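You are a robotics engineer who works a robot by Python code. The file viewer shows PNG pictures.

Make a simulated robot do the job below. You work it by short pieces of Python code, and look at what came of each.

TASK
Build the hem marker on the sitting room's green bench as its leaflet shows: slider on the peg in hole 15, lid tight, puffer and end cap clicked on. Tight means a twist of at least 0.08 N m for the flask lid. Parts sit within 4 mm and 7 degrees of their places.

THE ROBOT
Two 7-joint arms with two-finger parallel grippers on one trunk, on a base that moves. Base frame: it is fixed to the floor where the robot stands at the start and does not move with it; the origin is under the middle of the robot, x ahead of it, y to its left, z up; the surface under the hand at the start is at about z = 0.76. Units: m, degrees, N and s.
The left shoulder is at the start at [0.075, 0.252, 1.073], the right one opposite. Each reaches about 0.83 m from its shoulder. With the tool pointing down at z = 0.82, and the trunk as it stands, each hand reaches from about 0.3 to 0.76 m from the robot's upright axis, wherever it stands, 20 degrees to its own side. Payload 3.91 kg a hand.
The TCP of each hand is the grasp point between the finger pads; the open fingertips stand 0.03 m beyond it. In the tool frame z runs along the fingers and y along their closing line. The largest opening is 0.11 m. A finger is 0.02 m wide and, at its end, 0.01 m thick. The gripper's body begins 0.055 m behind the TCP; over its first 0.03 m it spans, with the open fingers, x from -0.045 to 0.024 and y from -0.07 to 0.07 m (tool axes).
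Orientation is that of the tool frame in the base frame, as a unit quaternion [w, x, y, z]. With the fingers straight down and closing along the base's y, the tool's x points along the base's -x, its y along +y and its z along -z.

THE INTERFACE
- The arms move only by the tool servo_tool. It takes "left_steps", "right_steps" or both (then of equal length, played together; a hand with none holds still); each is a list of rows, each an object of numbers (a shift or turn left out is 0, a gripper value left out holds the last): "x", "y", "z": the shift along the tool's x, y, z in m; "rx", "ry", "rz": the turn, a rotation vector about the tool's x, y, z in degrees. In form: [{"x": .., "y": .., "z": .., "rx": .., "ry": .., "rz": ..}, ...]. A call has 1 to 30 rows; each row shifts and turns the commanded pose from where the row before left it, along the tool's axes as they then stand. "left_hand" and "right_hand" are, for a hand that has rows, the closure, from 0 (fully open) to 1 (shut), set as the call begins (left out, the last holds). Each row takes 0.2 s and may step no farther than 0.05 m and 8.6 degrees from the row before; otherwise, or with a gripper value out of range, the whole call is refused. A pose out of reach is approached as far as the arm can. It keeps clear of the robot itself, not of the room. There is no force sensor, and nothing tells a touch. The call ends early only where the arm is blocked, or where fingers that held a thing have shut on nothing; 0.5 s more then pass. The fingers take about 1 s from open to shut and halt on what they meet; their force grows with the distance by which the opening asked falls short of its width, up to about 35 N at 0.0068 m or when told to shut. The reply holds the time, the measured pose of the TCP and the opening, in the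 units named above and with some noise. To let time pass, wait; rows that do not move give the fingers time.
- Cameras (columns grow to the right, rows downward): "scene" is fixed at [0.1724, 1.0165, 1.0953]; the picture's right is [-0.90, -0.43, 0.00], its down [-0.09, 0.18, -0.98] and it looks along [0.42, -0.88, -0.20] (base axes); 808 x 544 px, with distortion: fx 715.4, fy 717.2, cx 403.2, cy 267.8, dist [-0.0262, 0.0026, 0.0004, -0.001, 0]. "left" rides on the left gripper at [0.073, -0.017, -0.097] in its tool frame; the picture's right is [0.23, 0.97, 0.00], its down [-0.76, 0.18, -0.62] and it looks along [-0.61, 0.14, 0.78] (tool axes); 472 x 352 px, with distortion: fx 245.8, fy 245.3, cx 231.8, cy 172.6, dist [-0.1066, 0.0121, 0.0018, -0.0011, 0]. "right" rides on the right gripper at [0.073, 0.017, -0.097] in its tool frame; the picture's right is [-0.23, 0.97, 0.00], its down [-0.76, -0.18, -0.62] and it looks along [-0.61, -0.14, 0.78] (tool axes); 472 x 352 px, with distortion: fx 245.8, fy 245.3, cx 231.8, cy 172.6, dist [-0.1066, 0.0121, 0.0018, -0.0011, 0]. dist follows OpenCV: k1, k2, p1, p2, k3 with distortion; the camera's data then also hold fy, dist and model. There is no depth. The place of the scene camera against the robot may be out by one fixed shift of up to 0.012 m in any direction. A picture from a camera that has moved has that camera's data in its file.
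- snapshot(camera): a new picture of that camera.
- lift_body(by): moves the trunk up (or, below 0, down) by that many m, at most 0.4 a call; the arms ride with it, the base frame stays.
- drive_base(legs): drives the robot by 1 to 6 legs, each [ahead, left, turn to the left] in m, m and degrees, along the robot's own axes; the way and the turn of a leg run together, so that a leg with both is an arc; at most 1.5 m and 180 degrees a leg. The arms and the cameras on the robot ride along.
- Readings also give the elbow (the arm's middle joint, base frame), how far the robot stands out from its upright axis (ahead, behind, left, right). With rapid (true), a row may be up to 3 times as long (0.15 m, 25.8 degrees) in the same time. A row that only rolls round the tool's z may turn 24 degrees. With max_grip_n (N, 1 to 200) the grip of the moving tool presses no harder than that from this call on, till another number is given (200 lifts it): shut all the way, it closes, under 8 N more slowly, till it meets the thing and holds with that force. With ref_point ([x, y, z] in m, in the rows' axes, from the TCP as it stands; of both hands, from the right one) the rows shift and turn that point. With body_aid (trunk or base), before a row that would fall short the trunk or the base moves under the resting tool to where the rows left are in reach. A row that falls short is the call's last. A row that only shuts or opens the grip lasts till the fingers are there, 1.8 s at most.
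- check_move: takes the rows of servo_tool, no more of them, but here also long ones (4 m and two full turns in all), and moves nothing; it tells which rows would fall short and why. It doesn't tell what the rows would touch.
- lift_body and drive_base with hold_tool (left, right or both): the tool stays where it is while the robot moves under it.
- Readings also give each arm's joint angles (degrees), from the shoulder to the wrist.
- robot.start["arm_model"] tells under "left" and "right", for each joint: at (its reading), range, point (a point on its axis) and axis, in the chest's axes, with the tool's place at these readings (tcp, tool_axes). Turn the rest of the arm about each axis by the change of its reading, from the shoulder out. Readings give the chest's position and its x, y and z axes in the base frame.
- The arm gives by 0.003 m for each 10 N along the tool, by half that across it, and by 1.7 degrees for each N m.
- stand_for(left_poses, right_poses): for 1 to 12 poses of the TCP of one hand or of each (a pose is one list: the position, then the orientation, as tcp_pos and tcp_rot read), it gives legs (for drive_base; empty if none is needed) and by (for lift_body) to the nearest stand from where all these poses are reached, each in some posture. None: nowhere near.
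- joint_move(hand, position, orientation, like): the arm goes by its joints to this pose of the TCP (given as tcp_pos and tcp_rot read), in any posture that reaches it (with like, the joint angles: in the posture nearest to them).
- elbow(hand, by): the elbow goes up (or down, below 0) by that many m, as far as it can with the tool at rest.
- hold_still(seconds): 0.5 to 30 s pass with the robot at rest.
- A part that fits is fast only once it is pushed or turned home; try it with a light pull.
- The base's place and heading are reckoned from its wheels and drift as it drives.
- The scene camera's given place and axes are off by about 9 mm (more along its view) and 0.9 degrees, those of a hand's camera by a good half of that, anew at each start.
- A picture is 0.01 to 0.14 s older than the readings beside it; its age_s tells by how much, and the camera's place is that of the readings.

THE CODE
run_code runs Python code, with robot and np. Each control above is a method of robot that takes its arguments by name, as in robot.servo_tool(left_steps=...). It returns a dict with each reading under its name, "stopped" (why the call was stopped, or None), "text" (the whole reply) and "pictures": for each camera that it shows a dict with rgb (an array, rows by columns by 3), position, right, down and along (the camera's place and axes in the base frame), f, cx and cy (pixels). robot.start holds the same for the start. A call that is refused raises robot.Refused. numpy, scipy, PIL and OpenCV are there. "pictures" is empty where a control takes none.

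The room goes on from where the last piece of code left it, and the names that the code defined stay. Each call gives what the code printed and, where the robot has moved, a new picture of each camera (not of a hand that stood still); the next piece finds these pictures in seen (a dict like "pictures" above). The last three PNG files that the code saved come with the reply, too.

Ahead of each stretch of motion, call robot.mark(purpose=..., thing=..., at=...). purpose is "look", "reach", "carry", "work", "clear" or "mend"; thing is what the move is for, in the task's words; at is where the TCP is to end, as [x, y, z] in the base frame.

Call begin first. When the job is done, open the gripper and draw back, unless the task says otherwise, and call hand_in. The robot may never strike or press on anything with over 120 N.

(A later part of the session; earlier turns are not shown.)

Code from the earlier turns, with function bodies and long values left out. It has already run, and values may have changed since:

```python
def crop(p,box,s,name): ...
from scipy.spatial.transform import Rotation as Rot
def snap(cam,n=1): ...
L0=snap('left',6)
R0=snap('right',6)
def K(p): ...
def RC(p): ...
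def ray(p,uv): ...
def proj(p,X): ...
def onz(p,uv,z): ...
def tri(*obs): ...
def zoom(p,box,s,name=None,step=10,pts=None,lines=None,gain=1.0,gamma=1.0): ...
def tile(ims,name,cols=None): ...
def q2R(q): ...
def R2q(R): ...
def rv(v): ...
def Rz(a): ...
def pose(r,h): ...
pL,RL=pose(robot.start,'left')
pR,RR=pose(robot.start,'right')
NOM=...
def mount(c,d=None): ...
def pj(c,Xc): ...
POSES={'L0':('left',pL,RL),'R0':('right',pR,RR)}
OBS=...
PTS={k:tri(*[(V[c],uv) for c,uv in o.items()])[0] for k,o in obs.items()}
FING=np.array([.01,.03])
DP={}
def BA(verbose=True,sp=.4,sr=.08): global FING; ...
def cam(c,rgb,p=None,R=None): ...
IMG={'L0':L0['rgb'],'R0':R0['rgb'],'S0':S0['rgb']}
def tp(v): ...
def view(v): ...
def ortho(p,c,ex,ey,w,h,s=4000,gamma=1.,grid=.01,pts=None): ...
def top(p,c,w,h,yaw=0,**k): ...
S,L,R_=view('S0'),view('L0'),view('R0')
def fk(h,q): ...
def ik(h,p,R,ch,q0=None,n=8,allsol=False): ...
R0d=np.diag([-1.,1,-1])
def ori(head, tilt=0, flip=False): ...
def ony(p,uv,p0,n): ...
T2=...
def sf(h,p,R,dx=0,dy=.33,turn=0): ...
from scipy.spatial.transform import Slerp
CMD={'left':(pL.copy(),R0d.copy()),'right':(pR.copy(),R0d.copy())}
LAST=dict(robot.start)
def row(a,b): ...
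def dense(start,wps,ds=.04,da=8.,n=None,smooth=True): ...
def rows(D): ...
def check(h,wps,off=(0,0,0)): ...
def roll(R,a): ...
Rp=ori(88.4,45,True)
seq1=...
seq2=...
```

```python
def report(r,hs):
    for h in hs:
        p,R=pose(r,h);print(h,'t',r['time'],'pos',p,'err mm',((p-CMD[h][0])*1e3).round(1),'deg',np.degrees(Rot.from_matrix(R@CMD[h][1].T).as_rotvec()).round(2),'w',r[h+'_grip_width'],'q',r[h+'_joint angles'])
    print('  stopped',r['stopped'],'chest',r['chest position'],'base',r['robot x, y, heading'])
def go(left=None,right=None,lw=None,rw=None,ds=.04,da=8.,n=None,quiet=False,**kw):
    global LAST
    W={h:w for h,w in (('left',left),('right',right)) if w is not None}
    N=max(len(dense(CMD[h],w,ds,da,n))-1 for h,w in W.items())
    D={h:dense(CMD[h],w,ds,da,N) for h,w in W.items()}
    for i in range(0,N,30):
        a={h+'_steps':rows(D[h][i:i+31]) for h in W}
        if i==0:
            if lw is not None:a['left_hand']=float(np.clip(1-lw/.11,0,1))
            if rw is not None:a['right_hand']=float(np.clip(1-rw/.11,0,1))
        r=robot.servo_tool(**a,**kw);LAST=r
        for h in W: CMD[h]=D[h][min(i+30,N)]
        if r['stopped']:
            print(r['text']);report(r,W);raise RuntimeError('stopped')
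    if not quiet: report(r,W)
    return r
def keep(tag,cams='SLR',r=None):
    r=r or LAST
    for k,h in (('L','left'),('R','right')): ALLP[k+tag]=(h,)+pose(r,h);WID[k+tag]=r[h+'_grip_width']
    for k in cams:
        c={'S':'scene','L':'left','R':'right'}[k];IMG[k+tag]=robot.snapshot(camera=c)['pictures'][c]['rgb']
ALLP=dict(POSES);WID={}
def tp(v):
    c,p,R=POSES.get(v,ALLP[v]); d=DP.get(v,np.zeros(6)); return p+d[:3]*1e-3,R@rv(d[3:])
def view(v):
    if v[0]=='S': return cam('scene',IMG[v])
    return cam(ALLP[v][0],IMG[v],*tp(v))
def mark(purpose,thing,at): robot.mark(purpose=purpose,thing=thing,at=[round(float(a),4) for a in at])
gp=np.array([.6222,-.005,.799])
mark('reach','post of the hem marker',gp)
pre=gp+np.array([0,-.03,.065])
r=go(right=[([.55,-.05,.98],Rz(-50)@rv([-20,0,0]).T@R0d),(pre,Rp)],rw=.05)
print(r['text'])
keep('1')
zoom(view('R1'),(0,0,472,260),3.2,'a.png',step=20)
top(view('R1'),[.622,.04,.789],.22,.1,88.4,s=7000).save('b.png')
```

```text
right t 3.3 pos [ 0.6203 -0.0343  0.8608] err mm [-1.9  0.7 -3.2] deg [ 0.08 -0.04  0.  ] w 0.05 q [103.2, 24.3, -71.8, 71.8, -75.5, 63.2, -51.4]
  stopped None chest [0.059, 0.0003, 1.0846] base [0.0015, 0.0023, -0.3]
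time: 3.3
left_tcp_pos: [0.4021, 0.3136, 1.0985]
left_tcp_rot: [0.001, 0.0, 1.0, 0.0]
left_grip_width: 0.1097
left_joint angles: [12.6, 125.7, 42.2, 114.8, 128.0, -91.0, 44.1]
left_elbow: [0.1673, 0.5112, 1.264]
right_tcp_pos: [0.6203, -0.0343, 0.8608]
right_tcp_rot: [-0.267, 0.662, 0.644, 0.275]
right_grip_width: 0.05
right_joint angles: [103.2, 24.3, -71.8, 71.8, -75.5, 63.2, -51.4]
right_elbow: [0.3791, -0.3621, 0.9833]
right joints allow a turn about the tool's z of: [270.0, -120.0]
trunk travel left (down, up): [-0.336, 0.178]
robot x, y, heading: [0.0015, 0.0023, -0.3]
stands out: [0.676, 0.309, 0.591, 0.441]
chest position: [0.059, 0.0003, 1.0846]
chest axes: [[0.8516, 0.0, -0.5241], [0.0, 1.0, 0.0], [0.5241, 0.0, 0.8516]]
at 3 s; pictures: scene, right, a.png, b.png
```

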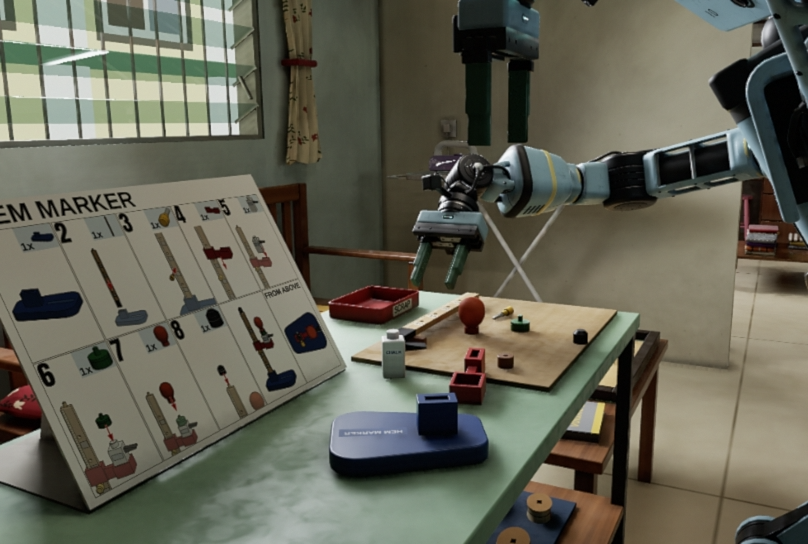

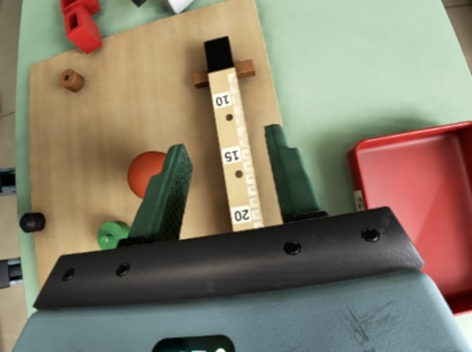

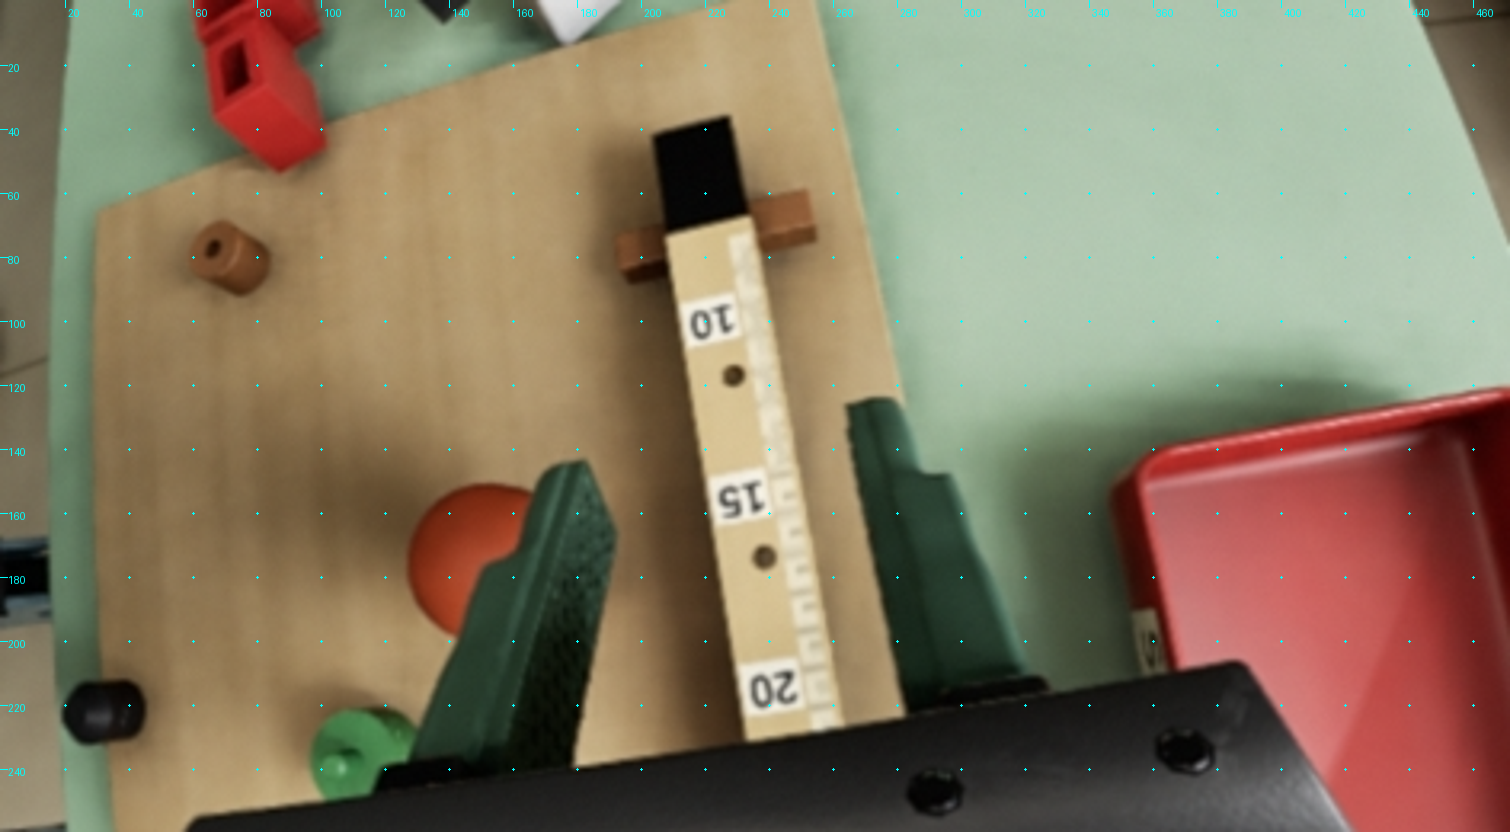

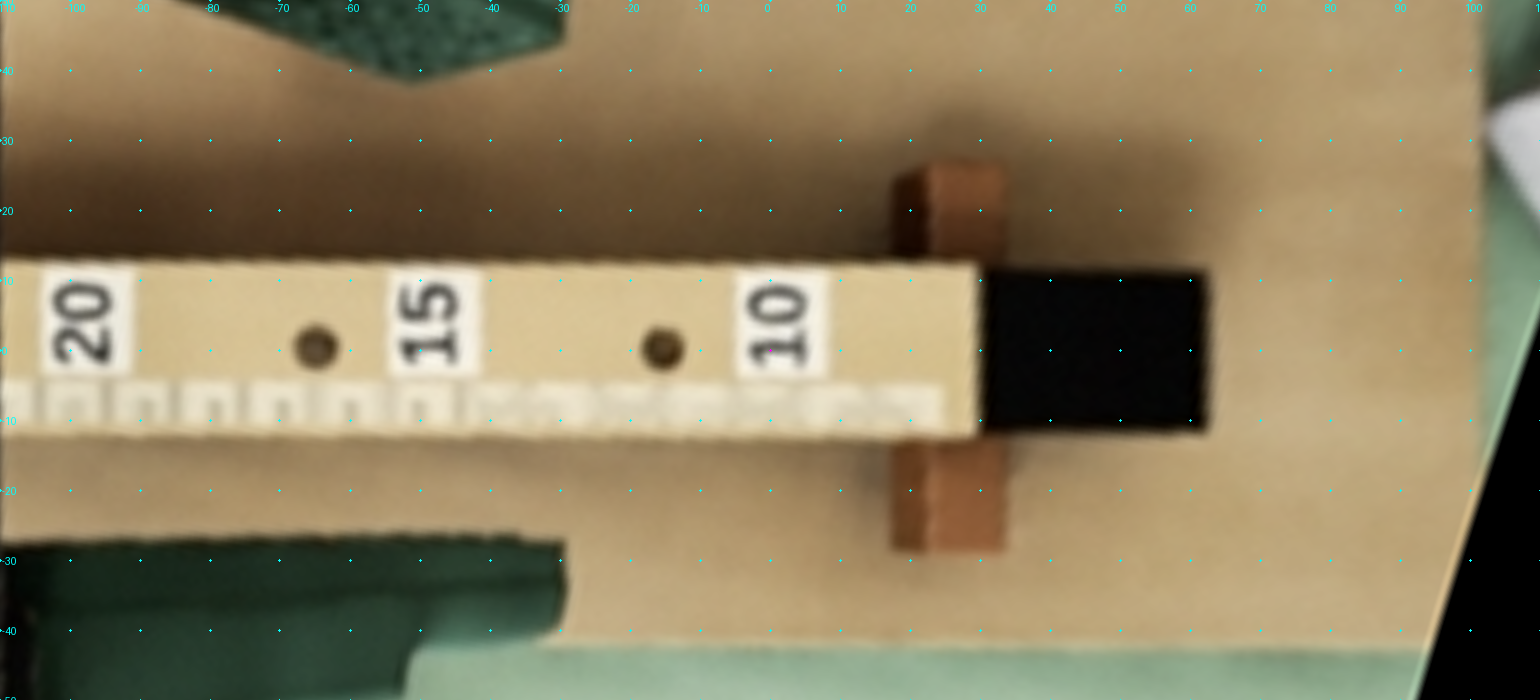

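```python
for nm,pic,(p,R) in [('R0',R0,(pR,RR)),('R1',r['pictures'].get('right') or seen['right'],pose(r,'right')),('R1seen',seen['right'],pose(r,'right')),('R1snap',robot.snapshot(camera='right')['pictures']['right'],pose(r,'right')),('L0',L0,(pL,RL)),('L1',robot.snapshot(camera='left')['pictures']['left'],pose(r,'left'))]:
    print(nm,R.T@(pic['position']-p),np.degrees(Rot.from_matrix((R@NOM['right' if nm[0]=='R' else 'left'][1]).T@RC(pic)).as_rotvec()))
def fkw(r,h):
    p,R,_=fk(h,r[h+'_joint angles']);C=np.array(r['chest axes']).T;return np.array(r['chest position'])+C@p,C@R
print(fkw(r,'right')[0],pose(r,'right')[0])
p,R=pose(r,'right')
def fpts(p,R,w): return [p+R@[sx*FING[0],sy*w/2,FING[1]] for sy in(-1,1) for sx in (1,-1)]
v=view('R1');names=['h10','h15','ring','lidtop','puff','cap','bc2','slotS']
print(dict(zip(names,proj(v,[PTS[n] for n in names]).round(1).tolist())),proj(v,fpts(p,R,.05)),proj(view('S1'),fpts(p,R,.05)))
zoom(v,(10,0,300,260),5,'a.png',pts=proj(v,[PTS[n] for n in names]+fpts(p,R,.05)))
zoom(view('S1'),(400,140,520,300),8,'b.png',pts=proj(view('S1'),fpts(p,R,.05)),gamma=.6)
```

```text
R0 [ 0.0746  0.0186 -0.0937] [ 0. -0.  0.]
R1 [ 0.0724  0.0169 -0.0959] [-0.0359 -0.1495  0.1398]
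R1seen [ 0.0724  0.0169 -0.0959] [-0.0359 -0.1495  0.1398]
R1snap [ 0.0724  0.0169 -0.0959] [-0.0359 -0.1495  0.1398]
L0 [ 0.0734 -0.0167 -0.0968] [ 0. -0.  0.]
L1 [ 0.0734 -0.0167 -0.0967] [-0.0079 -0.0007 -0.0007]
[ 0.6217 -0.035   0.8622] [ 0.6203 -0.0343  0.8608]
{'h10': [232.0, 118.1], 'h15': [241.4, 175.4], 'ring': [65.9, 77.6], 'lidtop': [103.8, 241.4], 'puff': [158.7, 178.2], 'cap': [24.1, 225.5], 'bc2': [28.5, 66.1], 'slotS': [72.3, 20.4]} [[183.1009 142.8121]
 [192.7432 166.1233]
 [263.0977 125.9654]
 [267.6255 151.4665]] [[444.7657 282.5914]
 [448.206  289.1009]
 [416.2079 279.8821]
 [419.9263 286.2969]]
at 3 s; pictures: a.png, b.png
```

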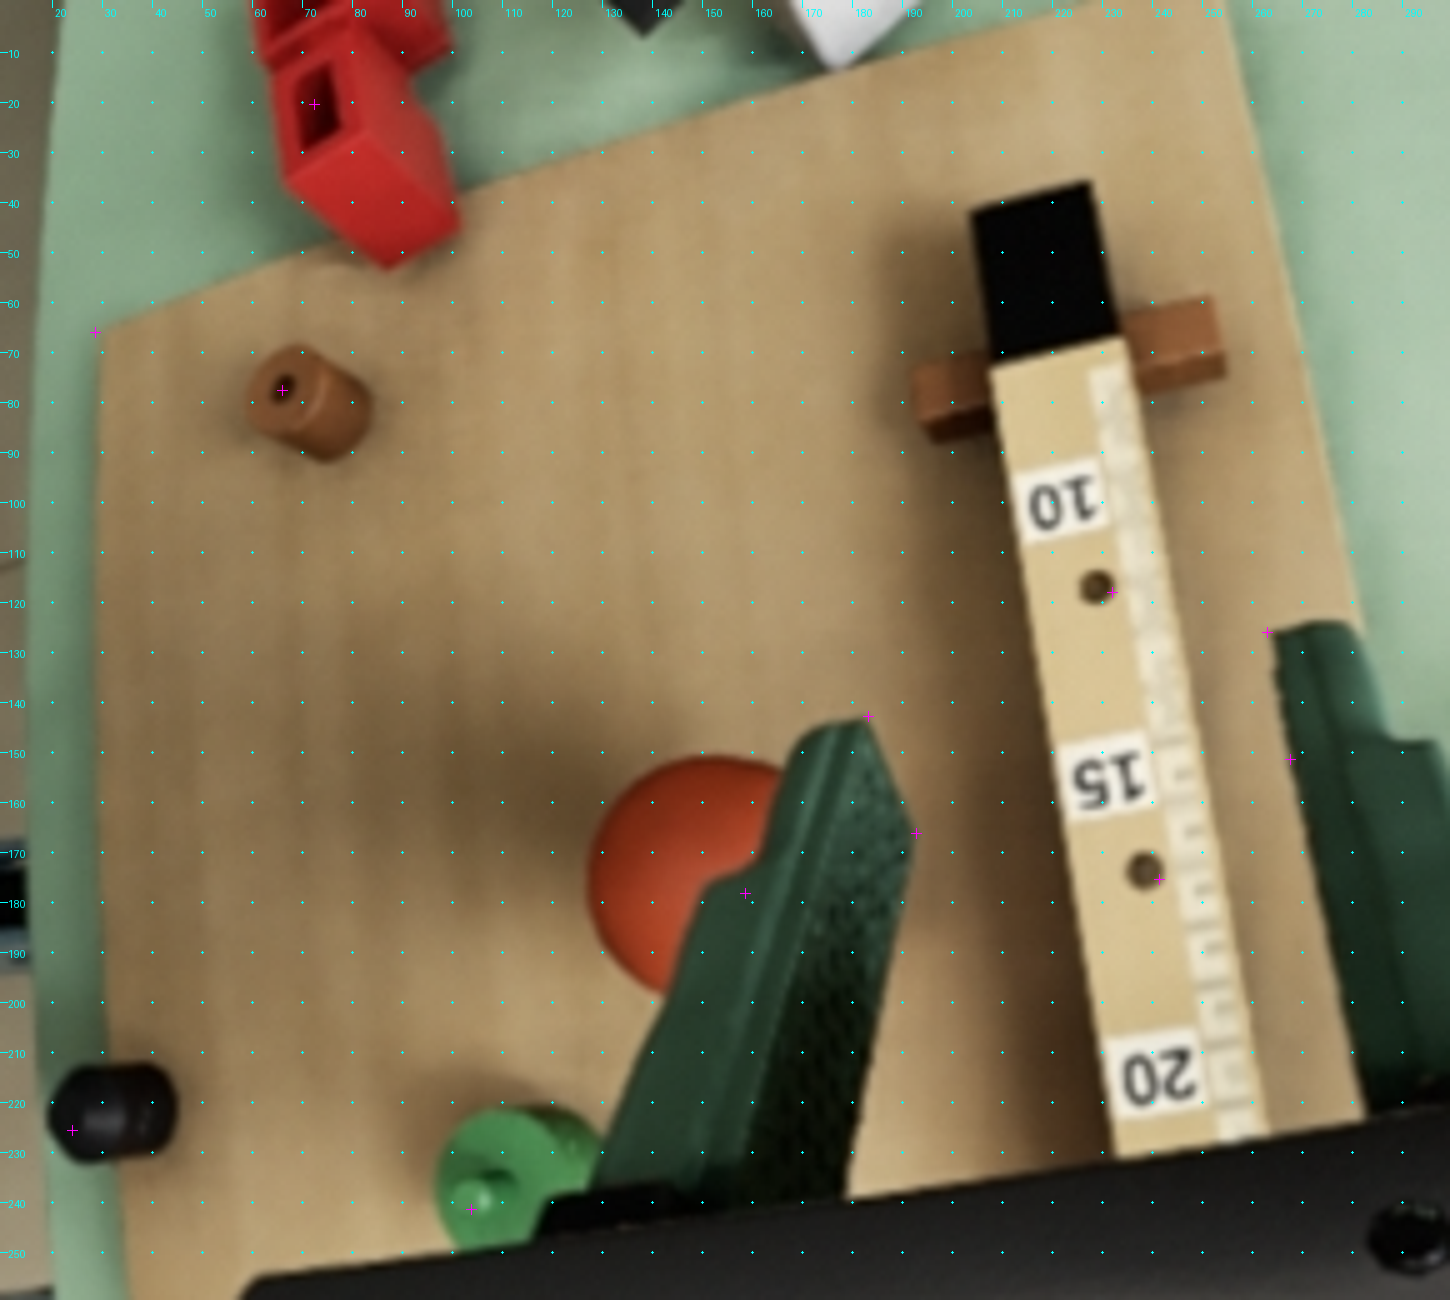

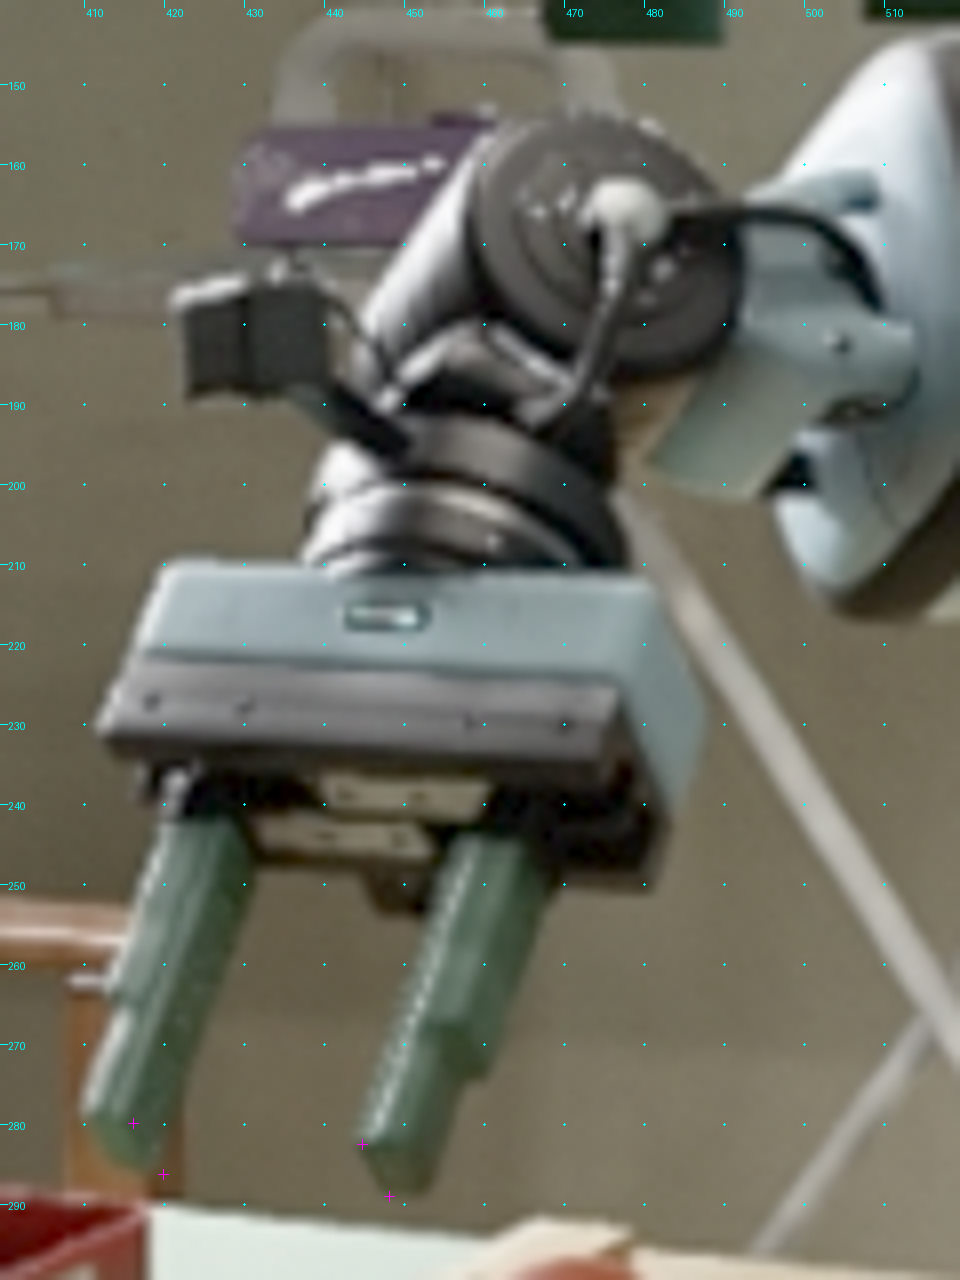

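```python
def nomR(s):
    al=np.array([-.6076,-s*.1420,.7815]);al/=np.linalg.norm(al);ri=np.array([al[1],-al[0],0]);ri/=np.linalg.norm(ri);return np.array([ri,np.cross(al,ri),al]).T
print(nomR(1),NOM['right'][1])
NOM['left']=(np.array([.0734,-.0169,-.0968]),nomR(-1));NOM['right']=(np.array([.0734,.0169,-.0968]),nomR(1))
def cpose(pic,h):
    R=RC(pic)@NOM[h][1].T;return np.array(pic['position'])-R@NOM[h][0],R
RD={'L0':('left',pL,RL),'R0':('right',pR,RR),'R1':('right',)+pose(r,'right')}
CD={'L0':('left',)+cpose(L0,'left'),'R0':('right',)+cpose(R0,'right'),'R1':('right',)+cpose(seen['right'],'right')}
for n,uv in {'h10':(228.8,116.9),'h15':(238.3,173.6),'ring':(66.2,77),'lidtop':(103.9,239),'bc2':(29.2,65.6),'slotS':(73,20.2),'puff':(152.5,176)}.items(): OBS.append(('R1',n,uv,1.5 if n=='puff' else .5))
OBS+=[('R1',('R1',('F',1,-.025)),(182.8,143),.6),('R1',('R1',('F',-1,-.025)),(192.6,166),.6),('R1',('R1',('F',1,.025)),(263.6,125.8),.6),('S',('R1',('F',1,-.025)),(444.6,282.4),.8)]
for nm,PP in (('read',RD),('cam',CD)):
    POSES.update(PP);DP.clear();print(nm);BA(['h10','h15','sock','bc1','tc3']);print({k:v.round(2) for k,v in DP.items()})
```

```text
[[-0.2276 -0.761  -0.6076]
 [ 0.9738 -0.1778 -0.142 ]
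 [ 0.     -0.6239  0.7815]] [[-0.2247 -0.7616 -0.6078]
 [ 0.9744 -0.1756 -0.1401]
 [-0.     -0.6238  0.7816]]
read
  res R1 puff [3.5 0.2]
cost 29.9581631231089 F [0.0093 0.0293]
scene [  0.26 -11.99  -8.94   0.3   -0.45   0.71] [1.77 2.52 1.84 0.1  0.09 0.12]
left [-5.34  5.2  -0.97  0.31 -0.16  0.25] [0.47 0.46 0.95 0.15 0.14 0.12]
right [ 6.05  5.01 -4.59  0.44  0.16  0.22] [0.47 0.44 0.94 0.15 0.13 0.11]
sock [0.4481 0.3689 0.8148] [0.9 1.  1.2]
h10 [0.6216 0.024  0.7898] [0.6 0.8 1.1]
h15 [ 0.62   -0.0255  0.7904] [0.6 0.7 1.2]
bc1 [0.6695 0.1627 0.7674] [1.4 1.4 1.1]
tc3 [ 0.3359 -0.2709  0.76  ] [1.  1.6 1.6]
{'L0': array([-0.05, -0.07,  0.01,  0.01,  0.02,  0.02]), 'R0': array([-0.03,  0.43, -0.24, -0.08,  0.  ,  0.01]), 'R1': array([ 0.08, -0.31,  0.25,  0.06,  0.01, -0.  ])}
cam
  res R1 puff [ 3.3 -0.2]
cost 27.709313872949622 F [0.0093 0.0298]
scene [  0.02 -12.11  -7.87   0.13  -0.45   0.73] [1.76 2.52 1.83 0.1  0.09 0.12]
left [-5.36  4.96 -0.34  0.27 -0.09  0.3 ] [0.47 0.45 0.91 0.15 0.14 0.12]
right [ 6.21  5.54 -3.89  0.29 -0.03  0.33] [0.46 0.43 0.9  0.14 0.13 0.11]
sock [0.4474 0.3696 0.8139] [0.9 1.  1.2]
h10 [0.6212 0.0246 0.7873] [0.6 0.8 1.1]
h15 [ 0.6195 -0.0251  0.788 ] [0.6 0.7 1.2]
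bc1 [0.6688 0.1635 0.7657] [1.4 1.4 1.1]
tc3 [ 0.3352 -0.2694  0.7577] [1.  1.6 1.6]
{'L0': array([-0.12, -0.13, -0.29,  0.  ,  0.03,  0.02]), 'R0': array([ 0.09,  0.25,  0.22, -0.08, -0.01,  0.06]), 'R1': array([ 0.03, -0.1 ,  0.09,  0.05,  0.01, -0.02])}
at 3 s; pictures: none, as the robot has not moved
```

```python
LOG=[];ACT={}
def keep(tag,cams='SLR',r=None):
    r=r or LAST
    for k in cams:
        c={'S':'scene','L':'left','R':'right'}[k];pic=robot.snapshot(camera=c)['pictures'][c];IMG[k+tag]=pic['rgb']
        if k!='S':
            cp=cpose(pic,c);rp=pose(r,c);ALLP[k+tag]=CD[k+tag]=(c,)+cp;RD[k+tag]=(c,)+rp;WID[k+tag]=r[c+'_grip_width'];ACT[c]=cp
            LOG.append((k+tag,CMD[c],cp,rp,r[c+'_joint angles']))
            print(k+tag,'cam',cp[0],'cam-cmd',((cp[0]-CMD[c][0])*1e3).round(1),np.degrees(Rot.from_matrix(cp[1]@CMD[c][1].T).as_rotvec()).round(2),'read-cmd',((rp[0]-CMD[c][0])*1e3).round(1),'fk-cmd',((fkw(r,c)[0]-CMD[c][0])*1e3).round(1))
ALLP.update(CD)
def rel(h,d=(0,0,0),w=(0,0,0)): return (CMD[h][0]+np.array(d,float),rv(w)@CMD[h][1])
def grip(h,w,**k): return go(**{h:[CMD[h]],h[0]+'w':w},**k)
go(right=[rel('right',[.0004,.028,-.062])],ds=.02)
keep('2','SR')
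top(view('R2'),[.6205,.04,.7877],.16,.07,88.4,s=9000).save('a.png')
```

```text
right t 4.6 pos [ 0.6196 -0.0055  0.8007] err mm [-3.   1.5 -1.3] deg [-0.11 -0.22  0.02] w 0.05 q [98.6, 19.0, -73.4, 65.8, -77.9, 58.7, -55.3]
  stopped None chest [0.0589, 0.0002, 1.0846] base [0.0015, 0.0023, -0.3]
R2 cam [ 0.6223 -0.0063  0.7994] cam-cmd [-0.3  0.7 -2.6] [-0.04 -0.17  0.09] read-cmd [-3.   1.5 -1.3] fk-cmd [-0.9  0.9 -0.1]
at 5 s; pictures: scene, right, a.png
```

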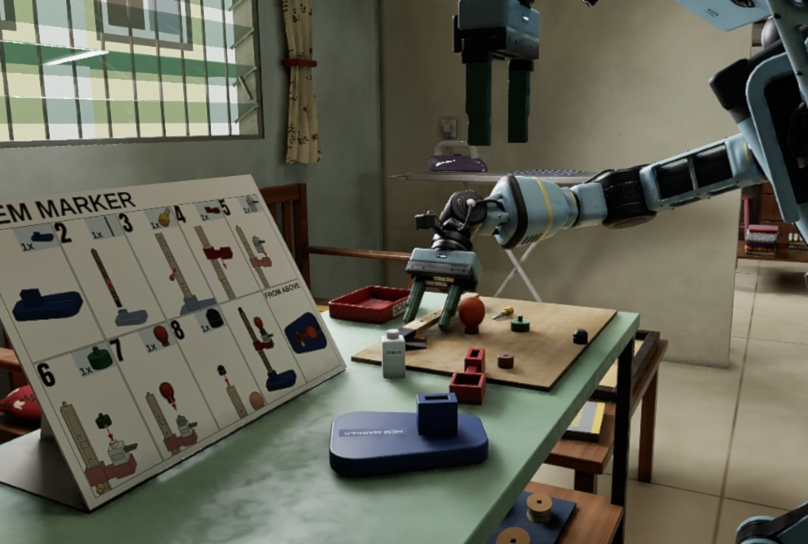

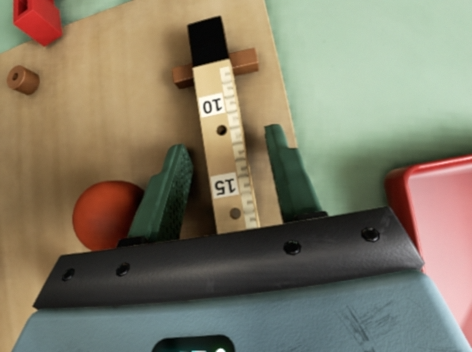

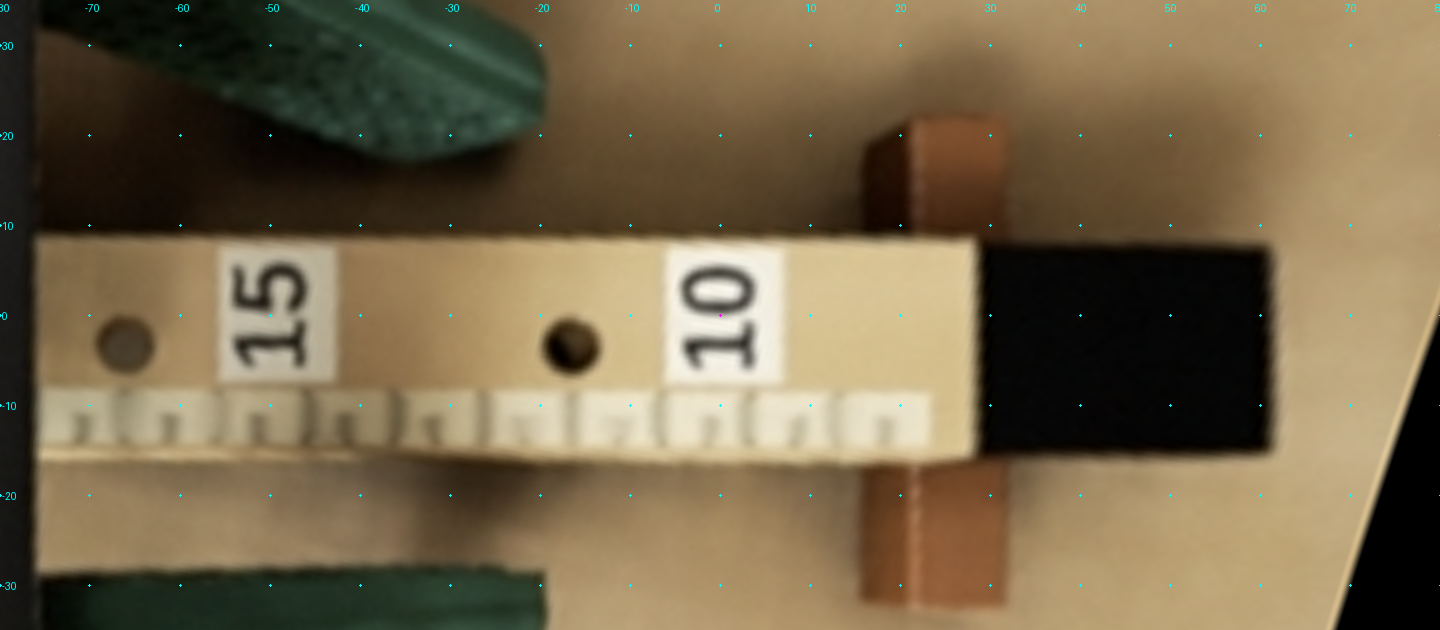

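```python
grip('right',0)
keep('3','SR')
top(view('R3'),ACT['right'][0]+[0.0013,.046,-.0117],.16,.07,88.4,s=9000).save('a.png')
if .019<LAST['right_grip_width']<.027:
    mark('carry','post to the socket of the base',[.457,.353,.9])
    go(right=[rel('right',[0,0,.06]),([.585,-.01,.94],Rz(6)@roll(Rp,40)),([.53,-.03,.98],Rz(14)@roll(Rp,85))],ds=.03)
    keep('4','SLR')
```

```text
right t 5.4 pos [ 0.6196 -0.0052  0.8005] err mm [-3.   1.8 -1.5] deg [-0.03 -0.3  -0.01] w 0.023 q [98.6, 18.9, -73.5, 65.8, -77.9, 58.6, -55.2]
  stopped None chest [0.059, 0.0003, 1.0846] base [0.0015, 0.0023, -0.3]
R3 cam [ 0.6223 -0.006   0.7992] cam-cmd [-0.3  1.  -2.8] [-0.07 -0.21  0.07] read-cmd [-3.   1.8 -1.5] fk-cmd [-1.3  2.2 -0.5]
right t 8.3 pos [ 0.5294 -0.0309  0.9784] err mm [-0.6 -0.9 -1.6] deg [-0.15  0.15 -0.03] w 0.0231 q [116.9, 31.7, -76.2, 90.7, -62.1, 69.1, 38.0]
  stopped None chest [0.0589, 0.0002, 1.0848] base [0.0015, 0.0023, -0.3]
L4 cam [0.4019 0.3137 1.0983] cam-cmd [-0.2  0.1 -0.1] [ 0.   -0.    0.02] read-cmd [ 0.  -0.1  0.1] fk-cmd [0.1 0.4 1.2]
R4 cam [ 0.5264 -0.0299  0.978 ] cam-cmd [-3.6  0.1 -2. ] [-0.11  0.06 -0.03] read-cmd [-0.6 -0.9 -1.6] fk-cmd [ 0.1 -0.5  0.9]
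at 8 s; pictures: scene, right, a.png
```

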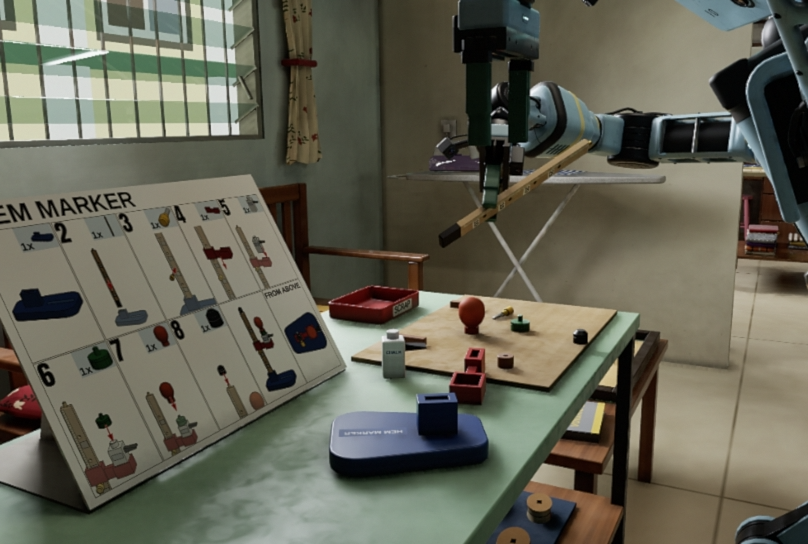

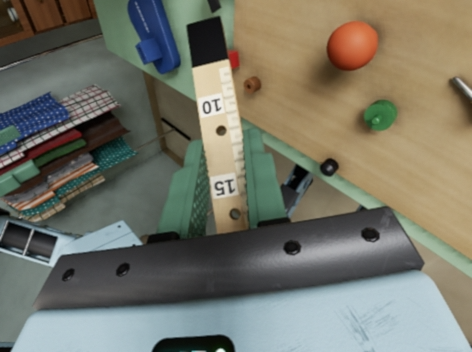

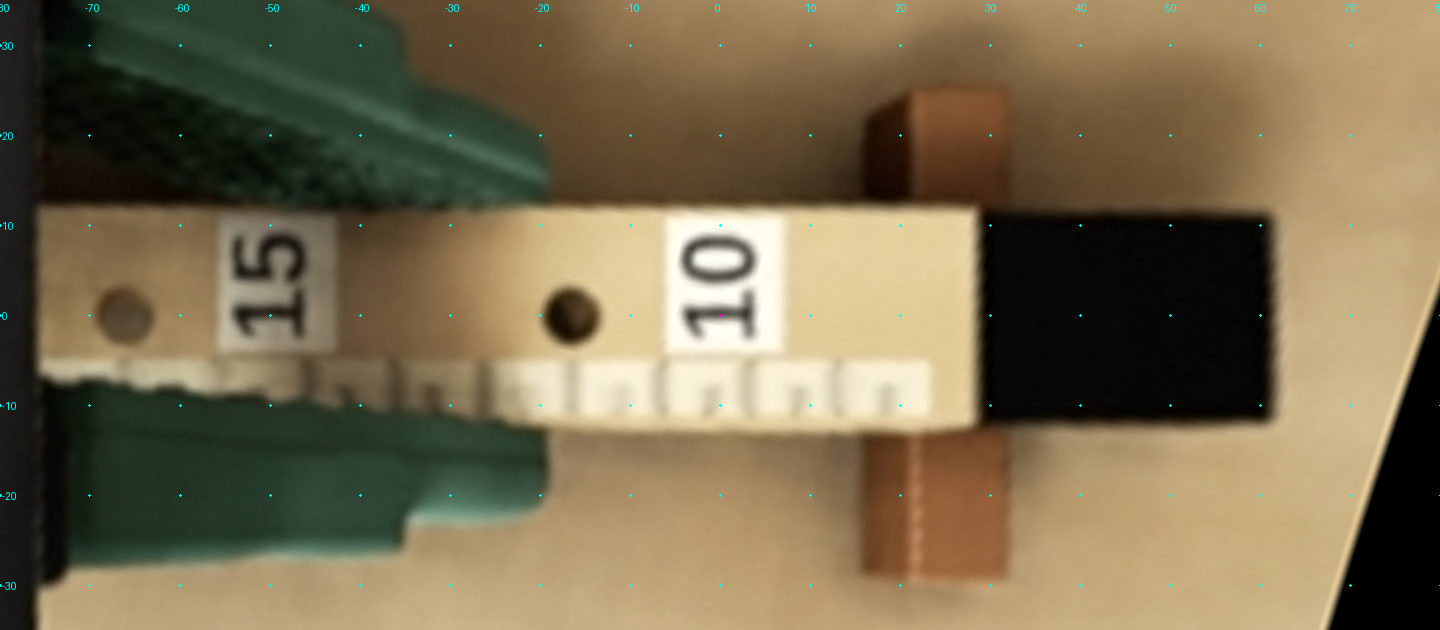

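```python
v=view('R4')
for uv in [(136,152),(30,222),(0,205),(90,190),(110,88)]: print(uv,onz(v,uv,0),onz(v,uv,.15))
print('wheel',onz(v,(302,166),.1), onz(view('R1'),(14,180),.1), onz(view('R1'),(18,272),.1))
zoom(v,(0,0,472,270),3.3,'a.png',step=20,gamma=.7)
zoom(view('S4'),(425,120,605,260),8,'b.png',gamma=.6)
```

```text
(136, 152) [-2.0604  3.0786  0.    ] [-1.6727  2.6205  0.15  ]
(30, 222) [ 4.4569 -4.4148  0.    ] [ 3.9031 -3.7904  0.15  ]
(0, 205) [ 3.4067 -3.9119  0.    ] [ 3.0046 -3.3601  0.15  ]
(90, 190) [-20.5628  23.1696   0.    ] [-17.5021  19.8091   0.15  ]
(110, 88) [-0.958   3.2178  0.    ] [-0.7296  2.7396  0.15  ]
wheel [-0.3204  0.2754  0.1   ] [-0.5202  0.2602  0.1   ] [-0.5494 -0.1698  0.1   ]
at 8 s; pictures: a.png, b.png
```

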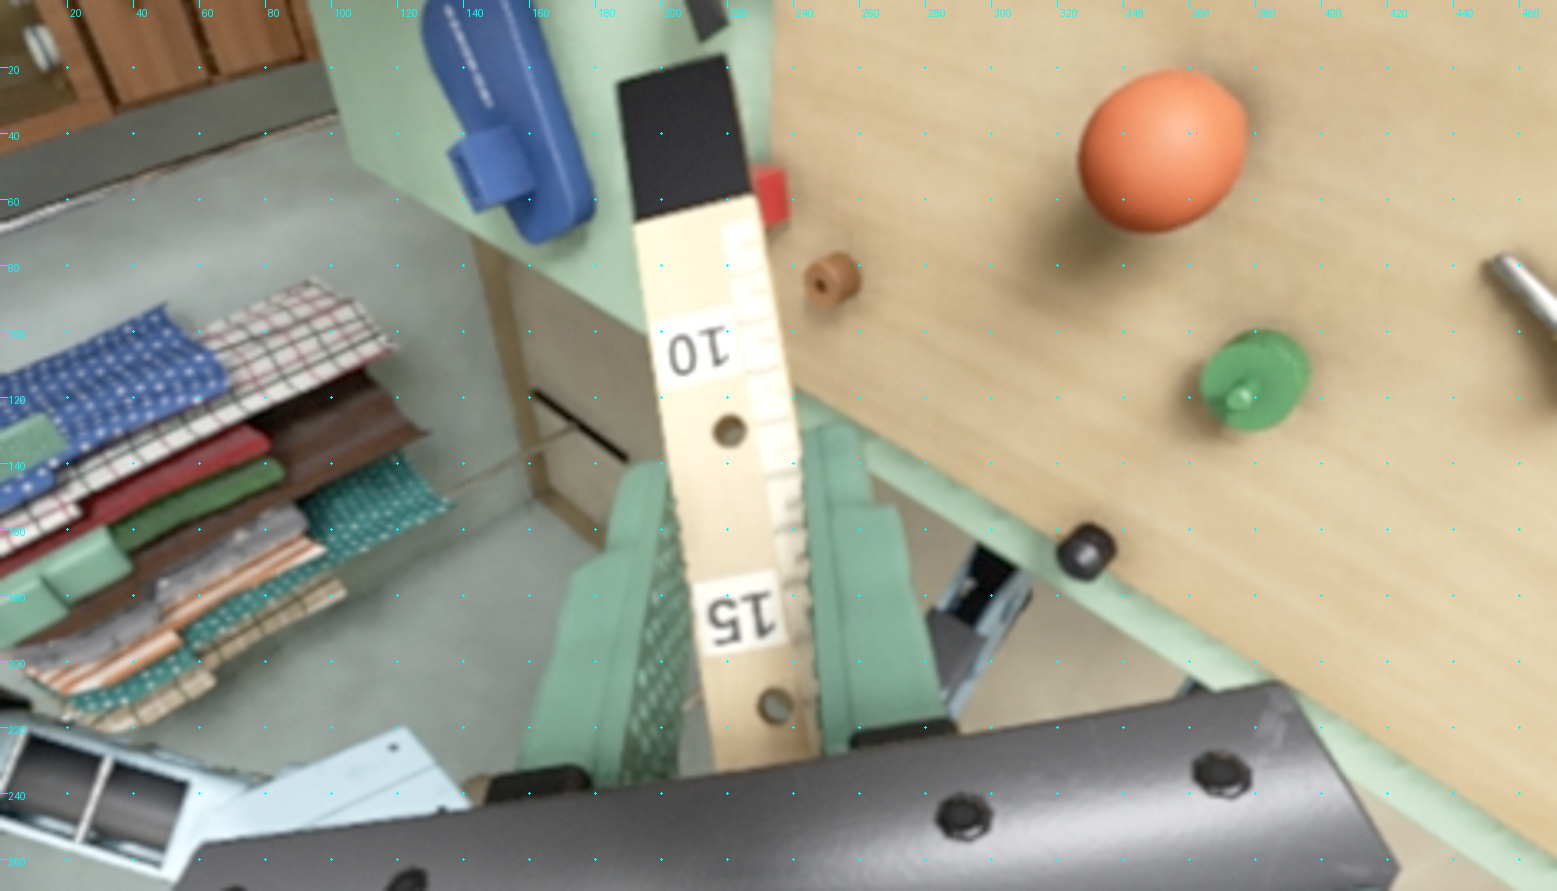

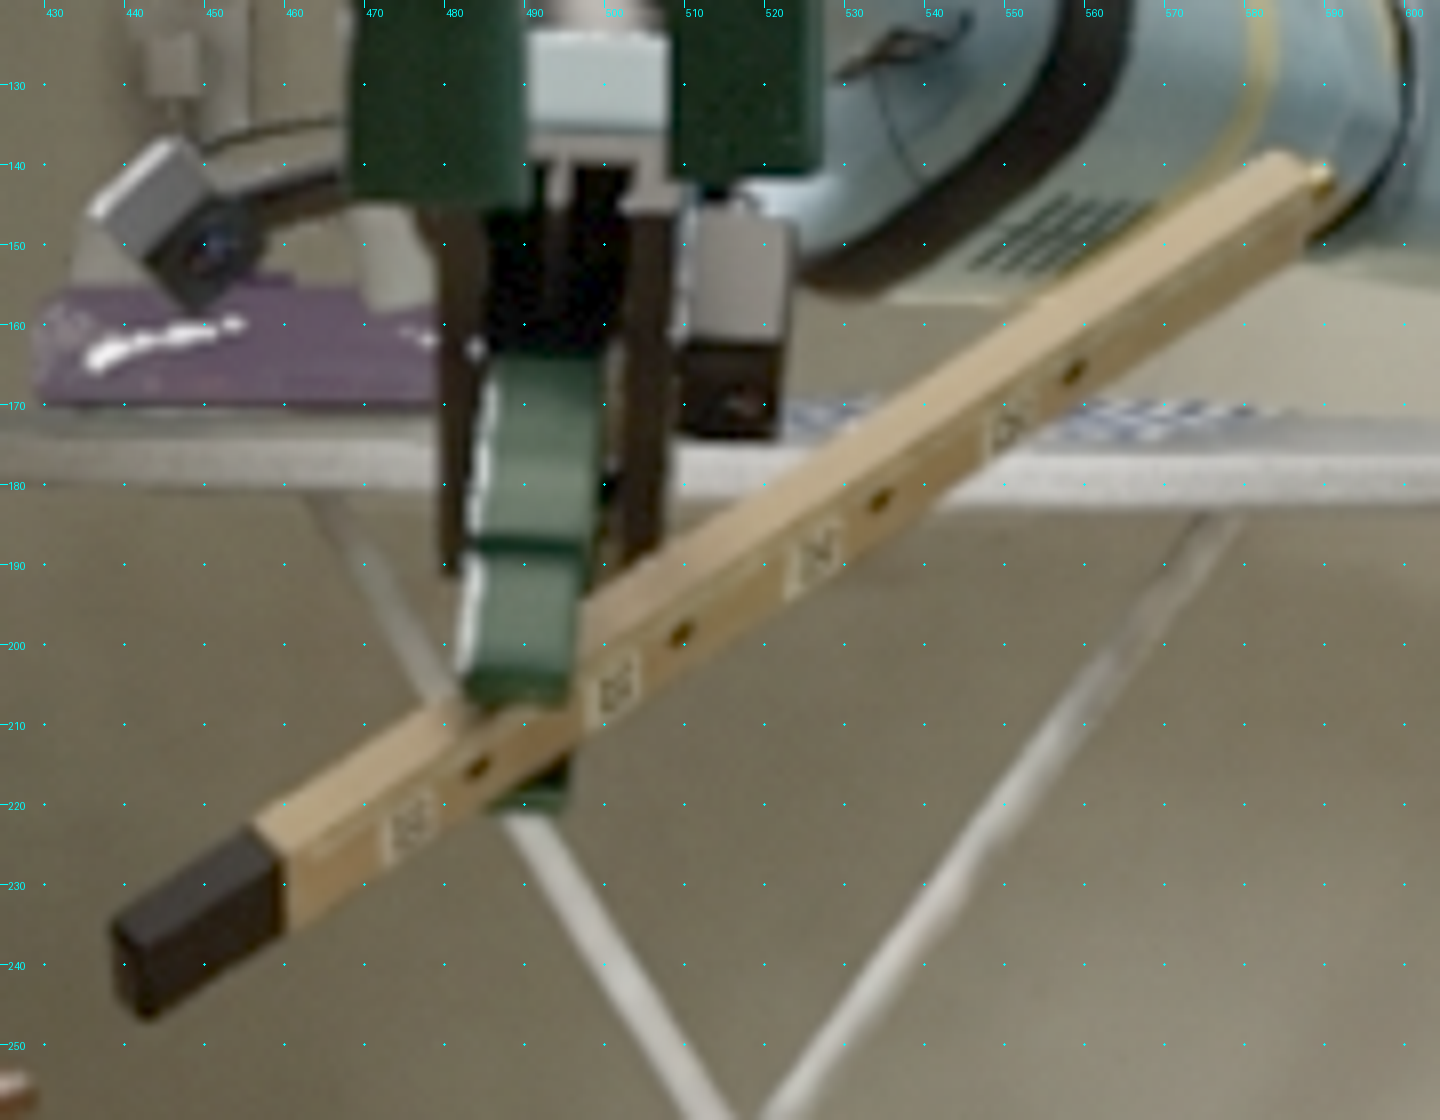

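```python
CMDA={h:CMD[h] for h in CMD}; b0=np.array(LAST['robot x, y, heading'])
r=robot.drive_base(legs=[[0,.30,0]]);LAST=r;print(r['text'])
b1=np.array(r['robot x, y, heading']);Q=Rz(b1[2]-b0[2])
for h in CMD: CMD[h]=(Q@(CMD[h][0]-[b0[0],b0[1],0])+[b1[0],b1[1],0],Q@CMD[h][1])
keep('5')
```

```text
time: 11.5
left_tcp_pos: [0.4014, 0.6126, 1.0978]
left_tcp_rot: [0.001, 0.0, 1.0, 0.0]
left_grip_width: 0.1097
left_joint angles: [12.5, 125.7, 42.2, 114.8, 128.0, -91.0, 44.1]
left_elbow: [0.1653, 0.81, 1.2634]
right_tcp_pos: [0.529, 0.2666, 0.9796]
right_tcp_rot: [-0.381, 0.914, 0.14, -0.025]
right_grip_width: 0.0231
right_joint angles: [116.9, 31.6, -76.2, 90.6, -62.1, 69.1, 37.8]
right_elbow: [0.3724, -0.1034, 1.0548]
trunk travel left (down, up): [-0.336, 0.178]
robot x, y, heading: [0.0019, 0.2982, 0.1]
stands out: [0.647, 0.309, 0.591, 0.476]
chest position: [0.0581, 0.2981, 1.0839]
chest axes: [[0.8517, 0.0006, -0.524], [-0.0006, 1.0, 0.0001], [0.524, 0.0003, 0.8517]]
L5 cam [0.4013 0.6122 1.0989] cam-cmd [ 1.  -0.1  0.5] [-0.01 -0.05 -0.41] read-cmd [ 1.1  0.3 -0.6] fk-cmd [ 0.9 -0.2  0.3]
R5 cam [0.5279 0.2684 0.978 ] cam-cmd [-2.7 -1.2 -2. ] [-0.06 -0.04 -0.4 ] read-cmd [-1.6 -3.  -0.4] fk-cmd [-1.1 -1.3 -0. ]
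at 12 s; pictures: scene, right, left
```

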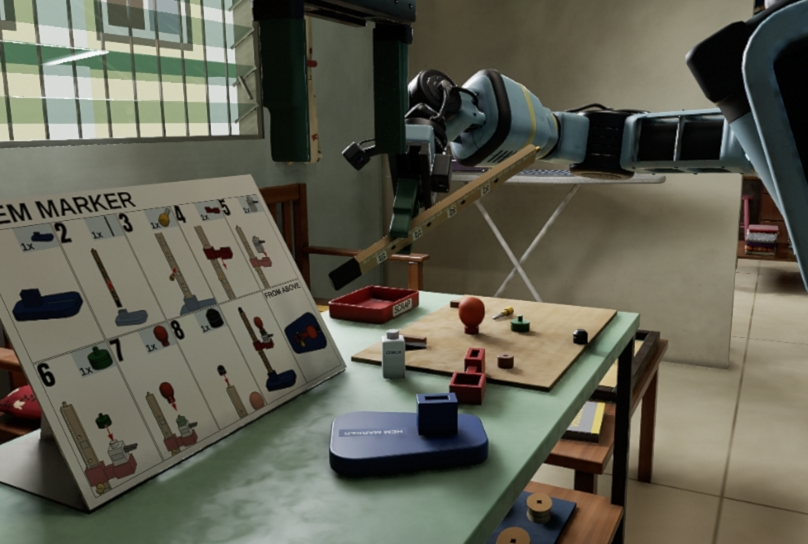

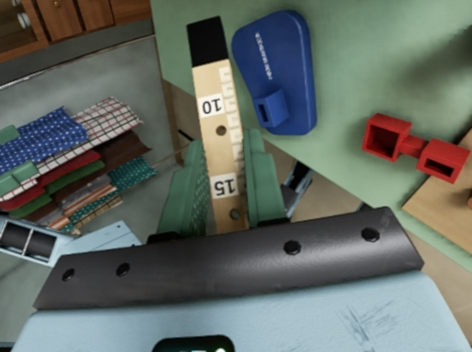

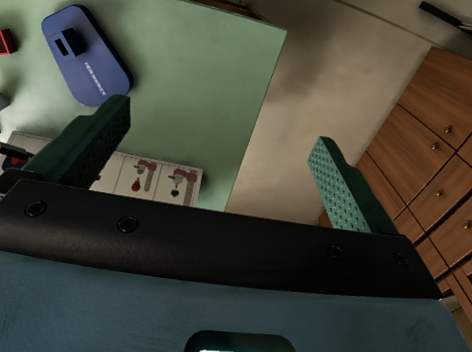

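```python
for h in CMD: CMD[h]=(CMDA[h][0]+[-.0003,.2983,0],CMDA[h][1])
CMDV={l[0]:l[1] for l in LOG};CMDV.update({'L0':(pL,R0d),'R0':(pR,R0d),'R1':(pre,Rp),'L5':CMD['left'],'R5':CMD['right']})
OFF={'left':np.array([-.0002,.0002,0]),'right':np.array([-.0016,.0005,-.002])}
for v in CMDV:
    h='left' if v[0]=='L' else 'right';ALLP[v]=(h,CMDV[v][0]+OFF[h],CMDV[v][1])
    if v in POSES: POSES[v]=ALLP[v]
DP.clear();BA(['sock','h10'])
def around(v,X,half,s,pts=None,**k):
    p=view(v);c=proj(p,X)[0].round();hw,hh=(half,half) if np.isscalar(half) else half
    return zoom(p,(c[0]-hw,c[1]-hh,c[0]+hw,c[1]+hh),s,pts=None if pts is None else proj(p,pts),**k)
tile([around('L5',PTS['sock'],25,11,[PTS['sock']],gamma=.5),around('R5',PTS['sock'],25,11,[PTS['sock']],gamma=.6),zoom(view('L5'),(262,5,312,55),11,gamma=.6),zoom(view('L0'),(410,55,460,105),11,gamma=.6),around('R5',PTS['slotS'],25,11,[PTS['slotS']],gamma=.6),around('R5',PTS['cupS'],25,11,[PTS['cupS']],gamma=.6)],'a.png',3)
zoom(view('S5'),(260,130,550,300),5.5,'b.png',gamma=.6,pts=proj(view('S5'),fpts(*tp('L5'),.11)))
tile([zoom(view('R2'),(175,5,265,230),5),zoom(view('R5'),(175,5,265,230),5),zoom(view('R4'),(240,10,400,180),4)],'c.png')
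```

```text
res R1 puff [ 3.4 -0. ]
cost 28.33110503779269 F [0.0093 0.0293]
scene [  0.7  -12.51  -8.65   0.27  -0.41   0.83] [1.77 2.54 1.83 0.1  0.09 0.12]
left [-5.01  5.18 -0.68  0.15 -0.19  0.27] [0.47 0.46 0.95 0.15 0.15 0.12]
right [ 6.43  5.13 -4.22  0.23  0.13  0.35] [0.46 0.44 0.93 0.14 0.13 0.11]
sock [0.448  0.3691 0.8149] [0.9 1.  1.2]
h10 [0.6216 0.0241 0.7894] [0.6 0.8 1.1]
at 12 s; pictures: a.png, b.png, c.png
```

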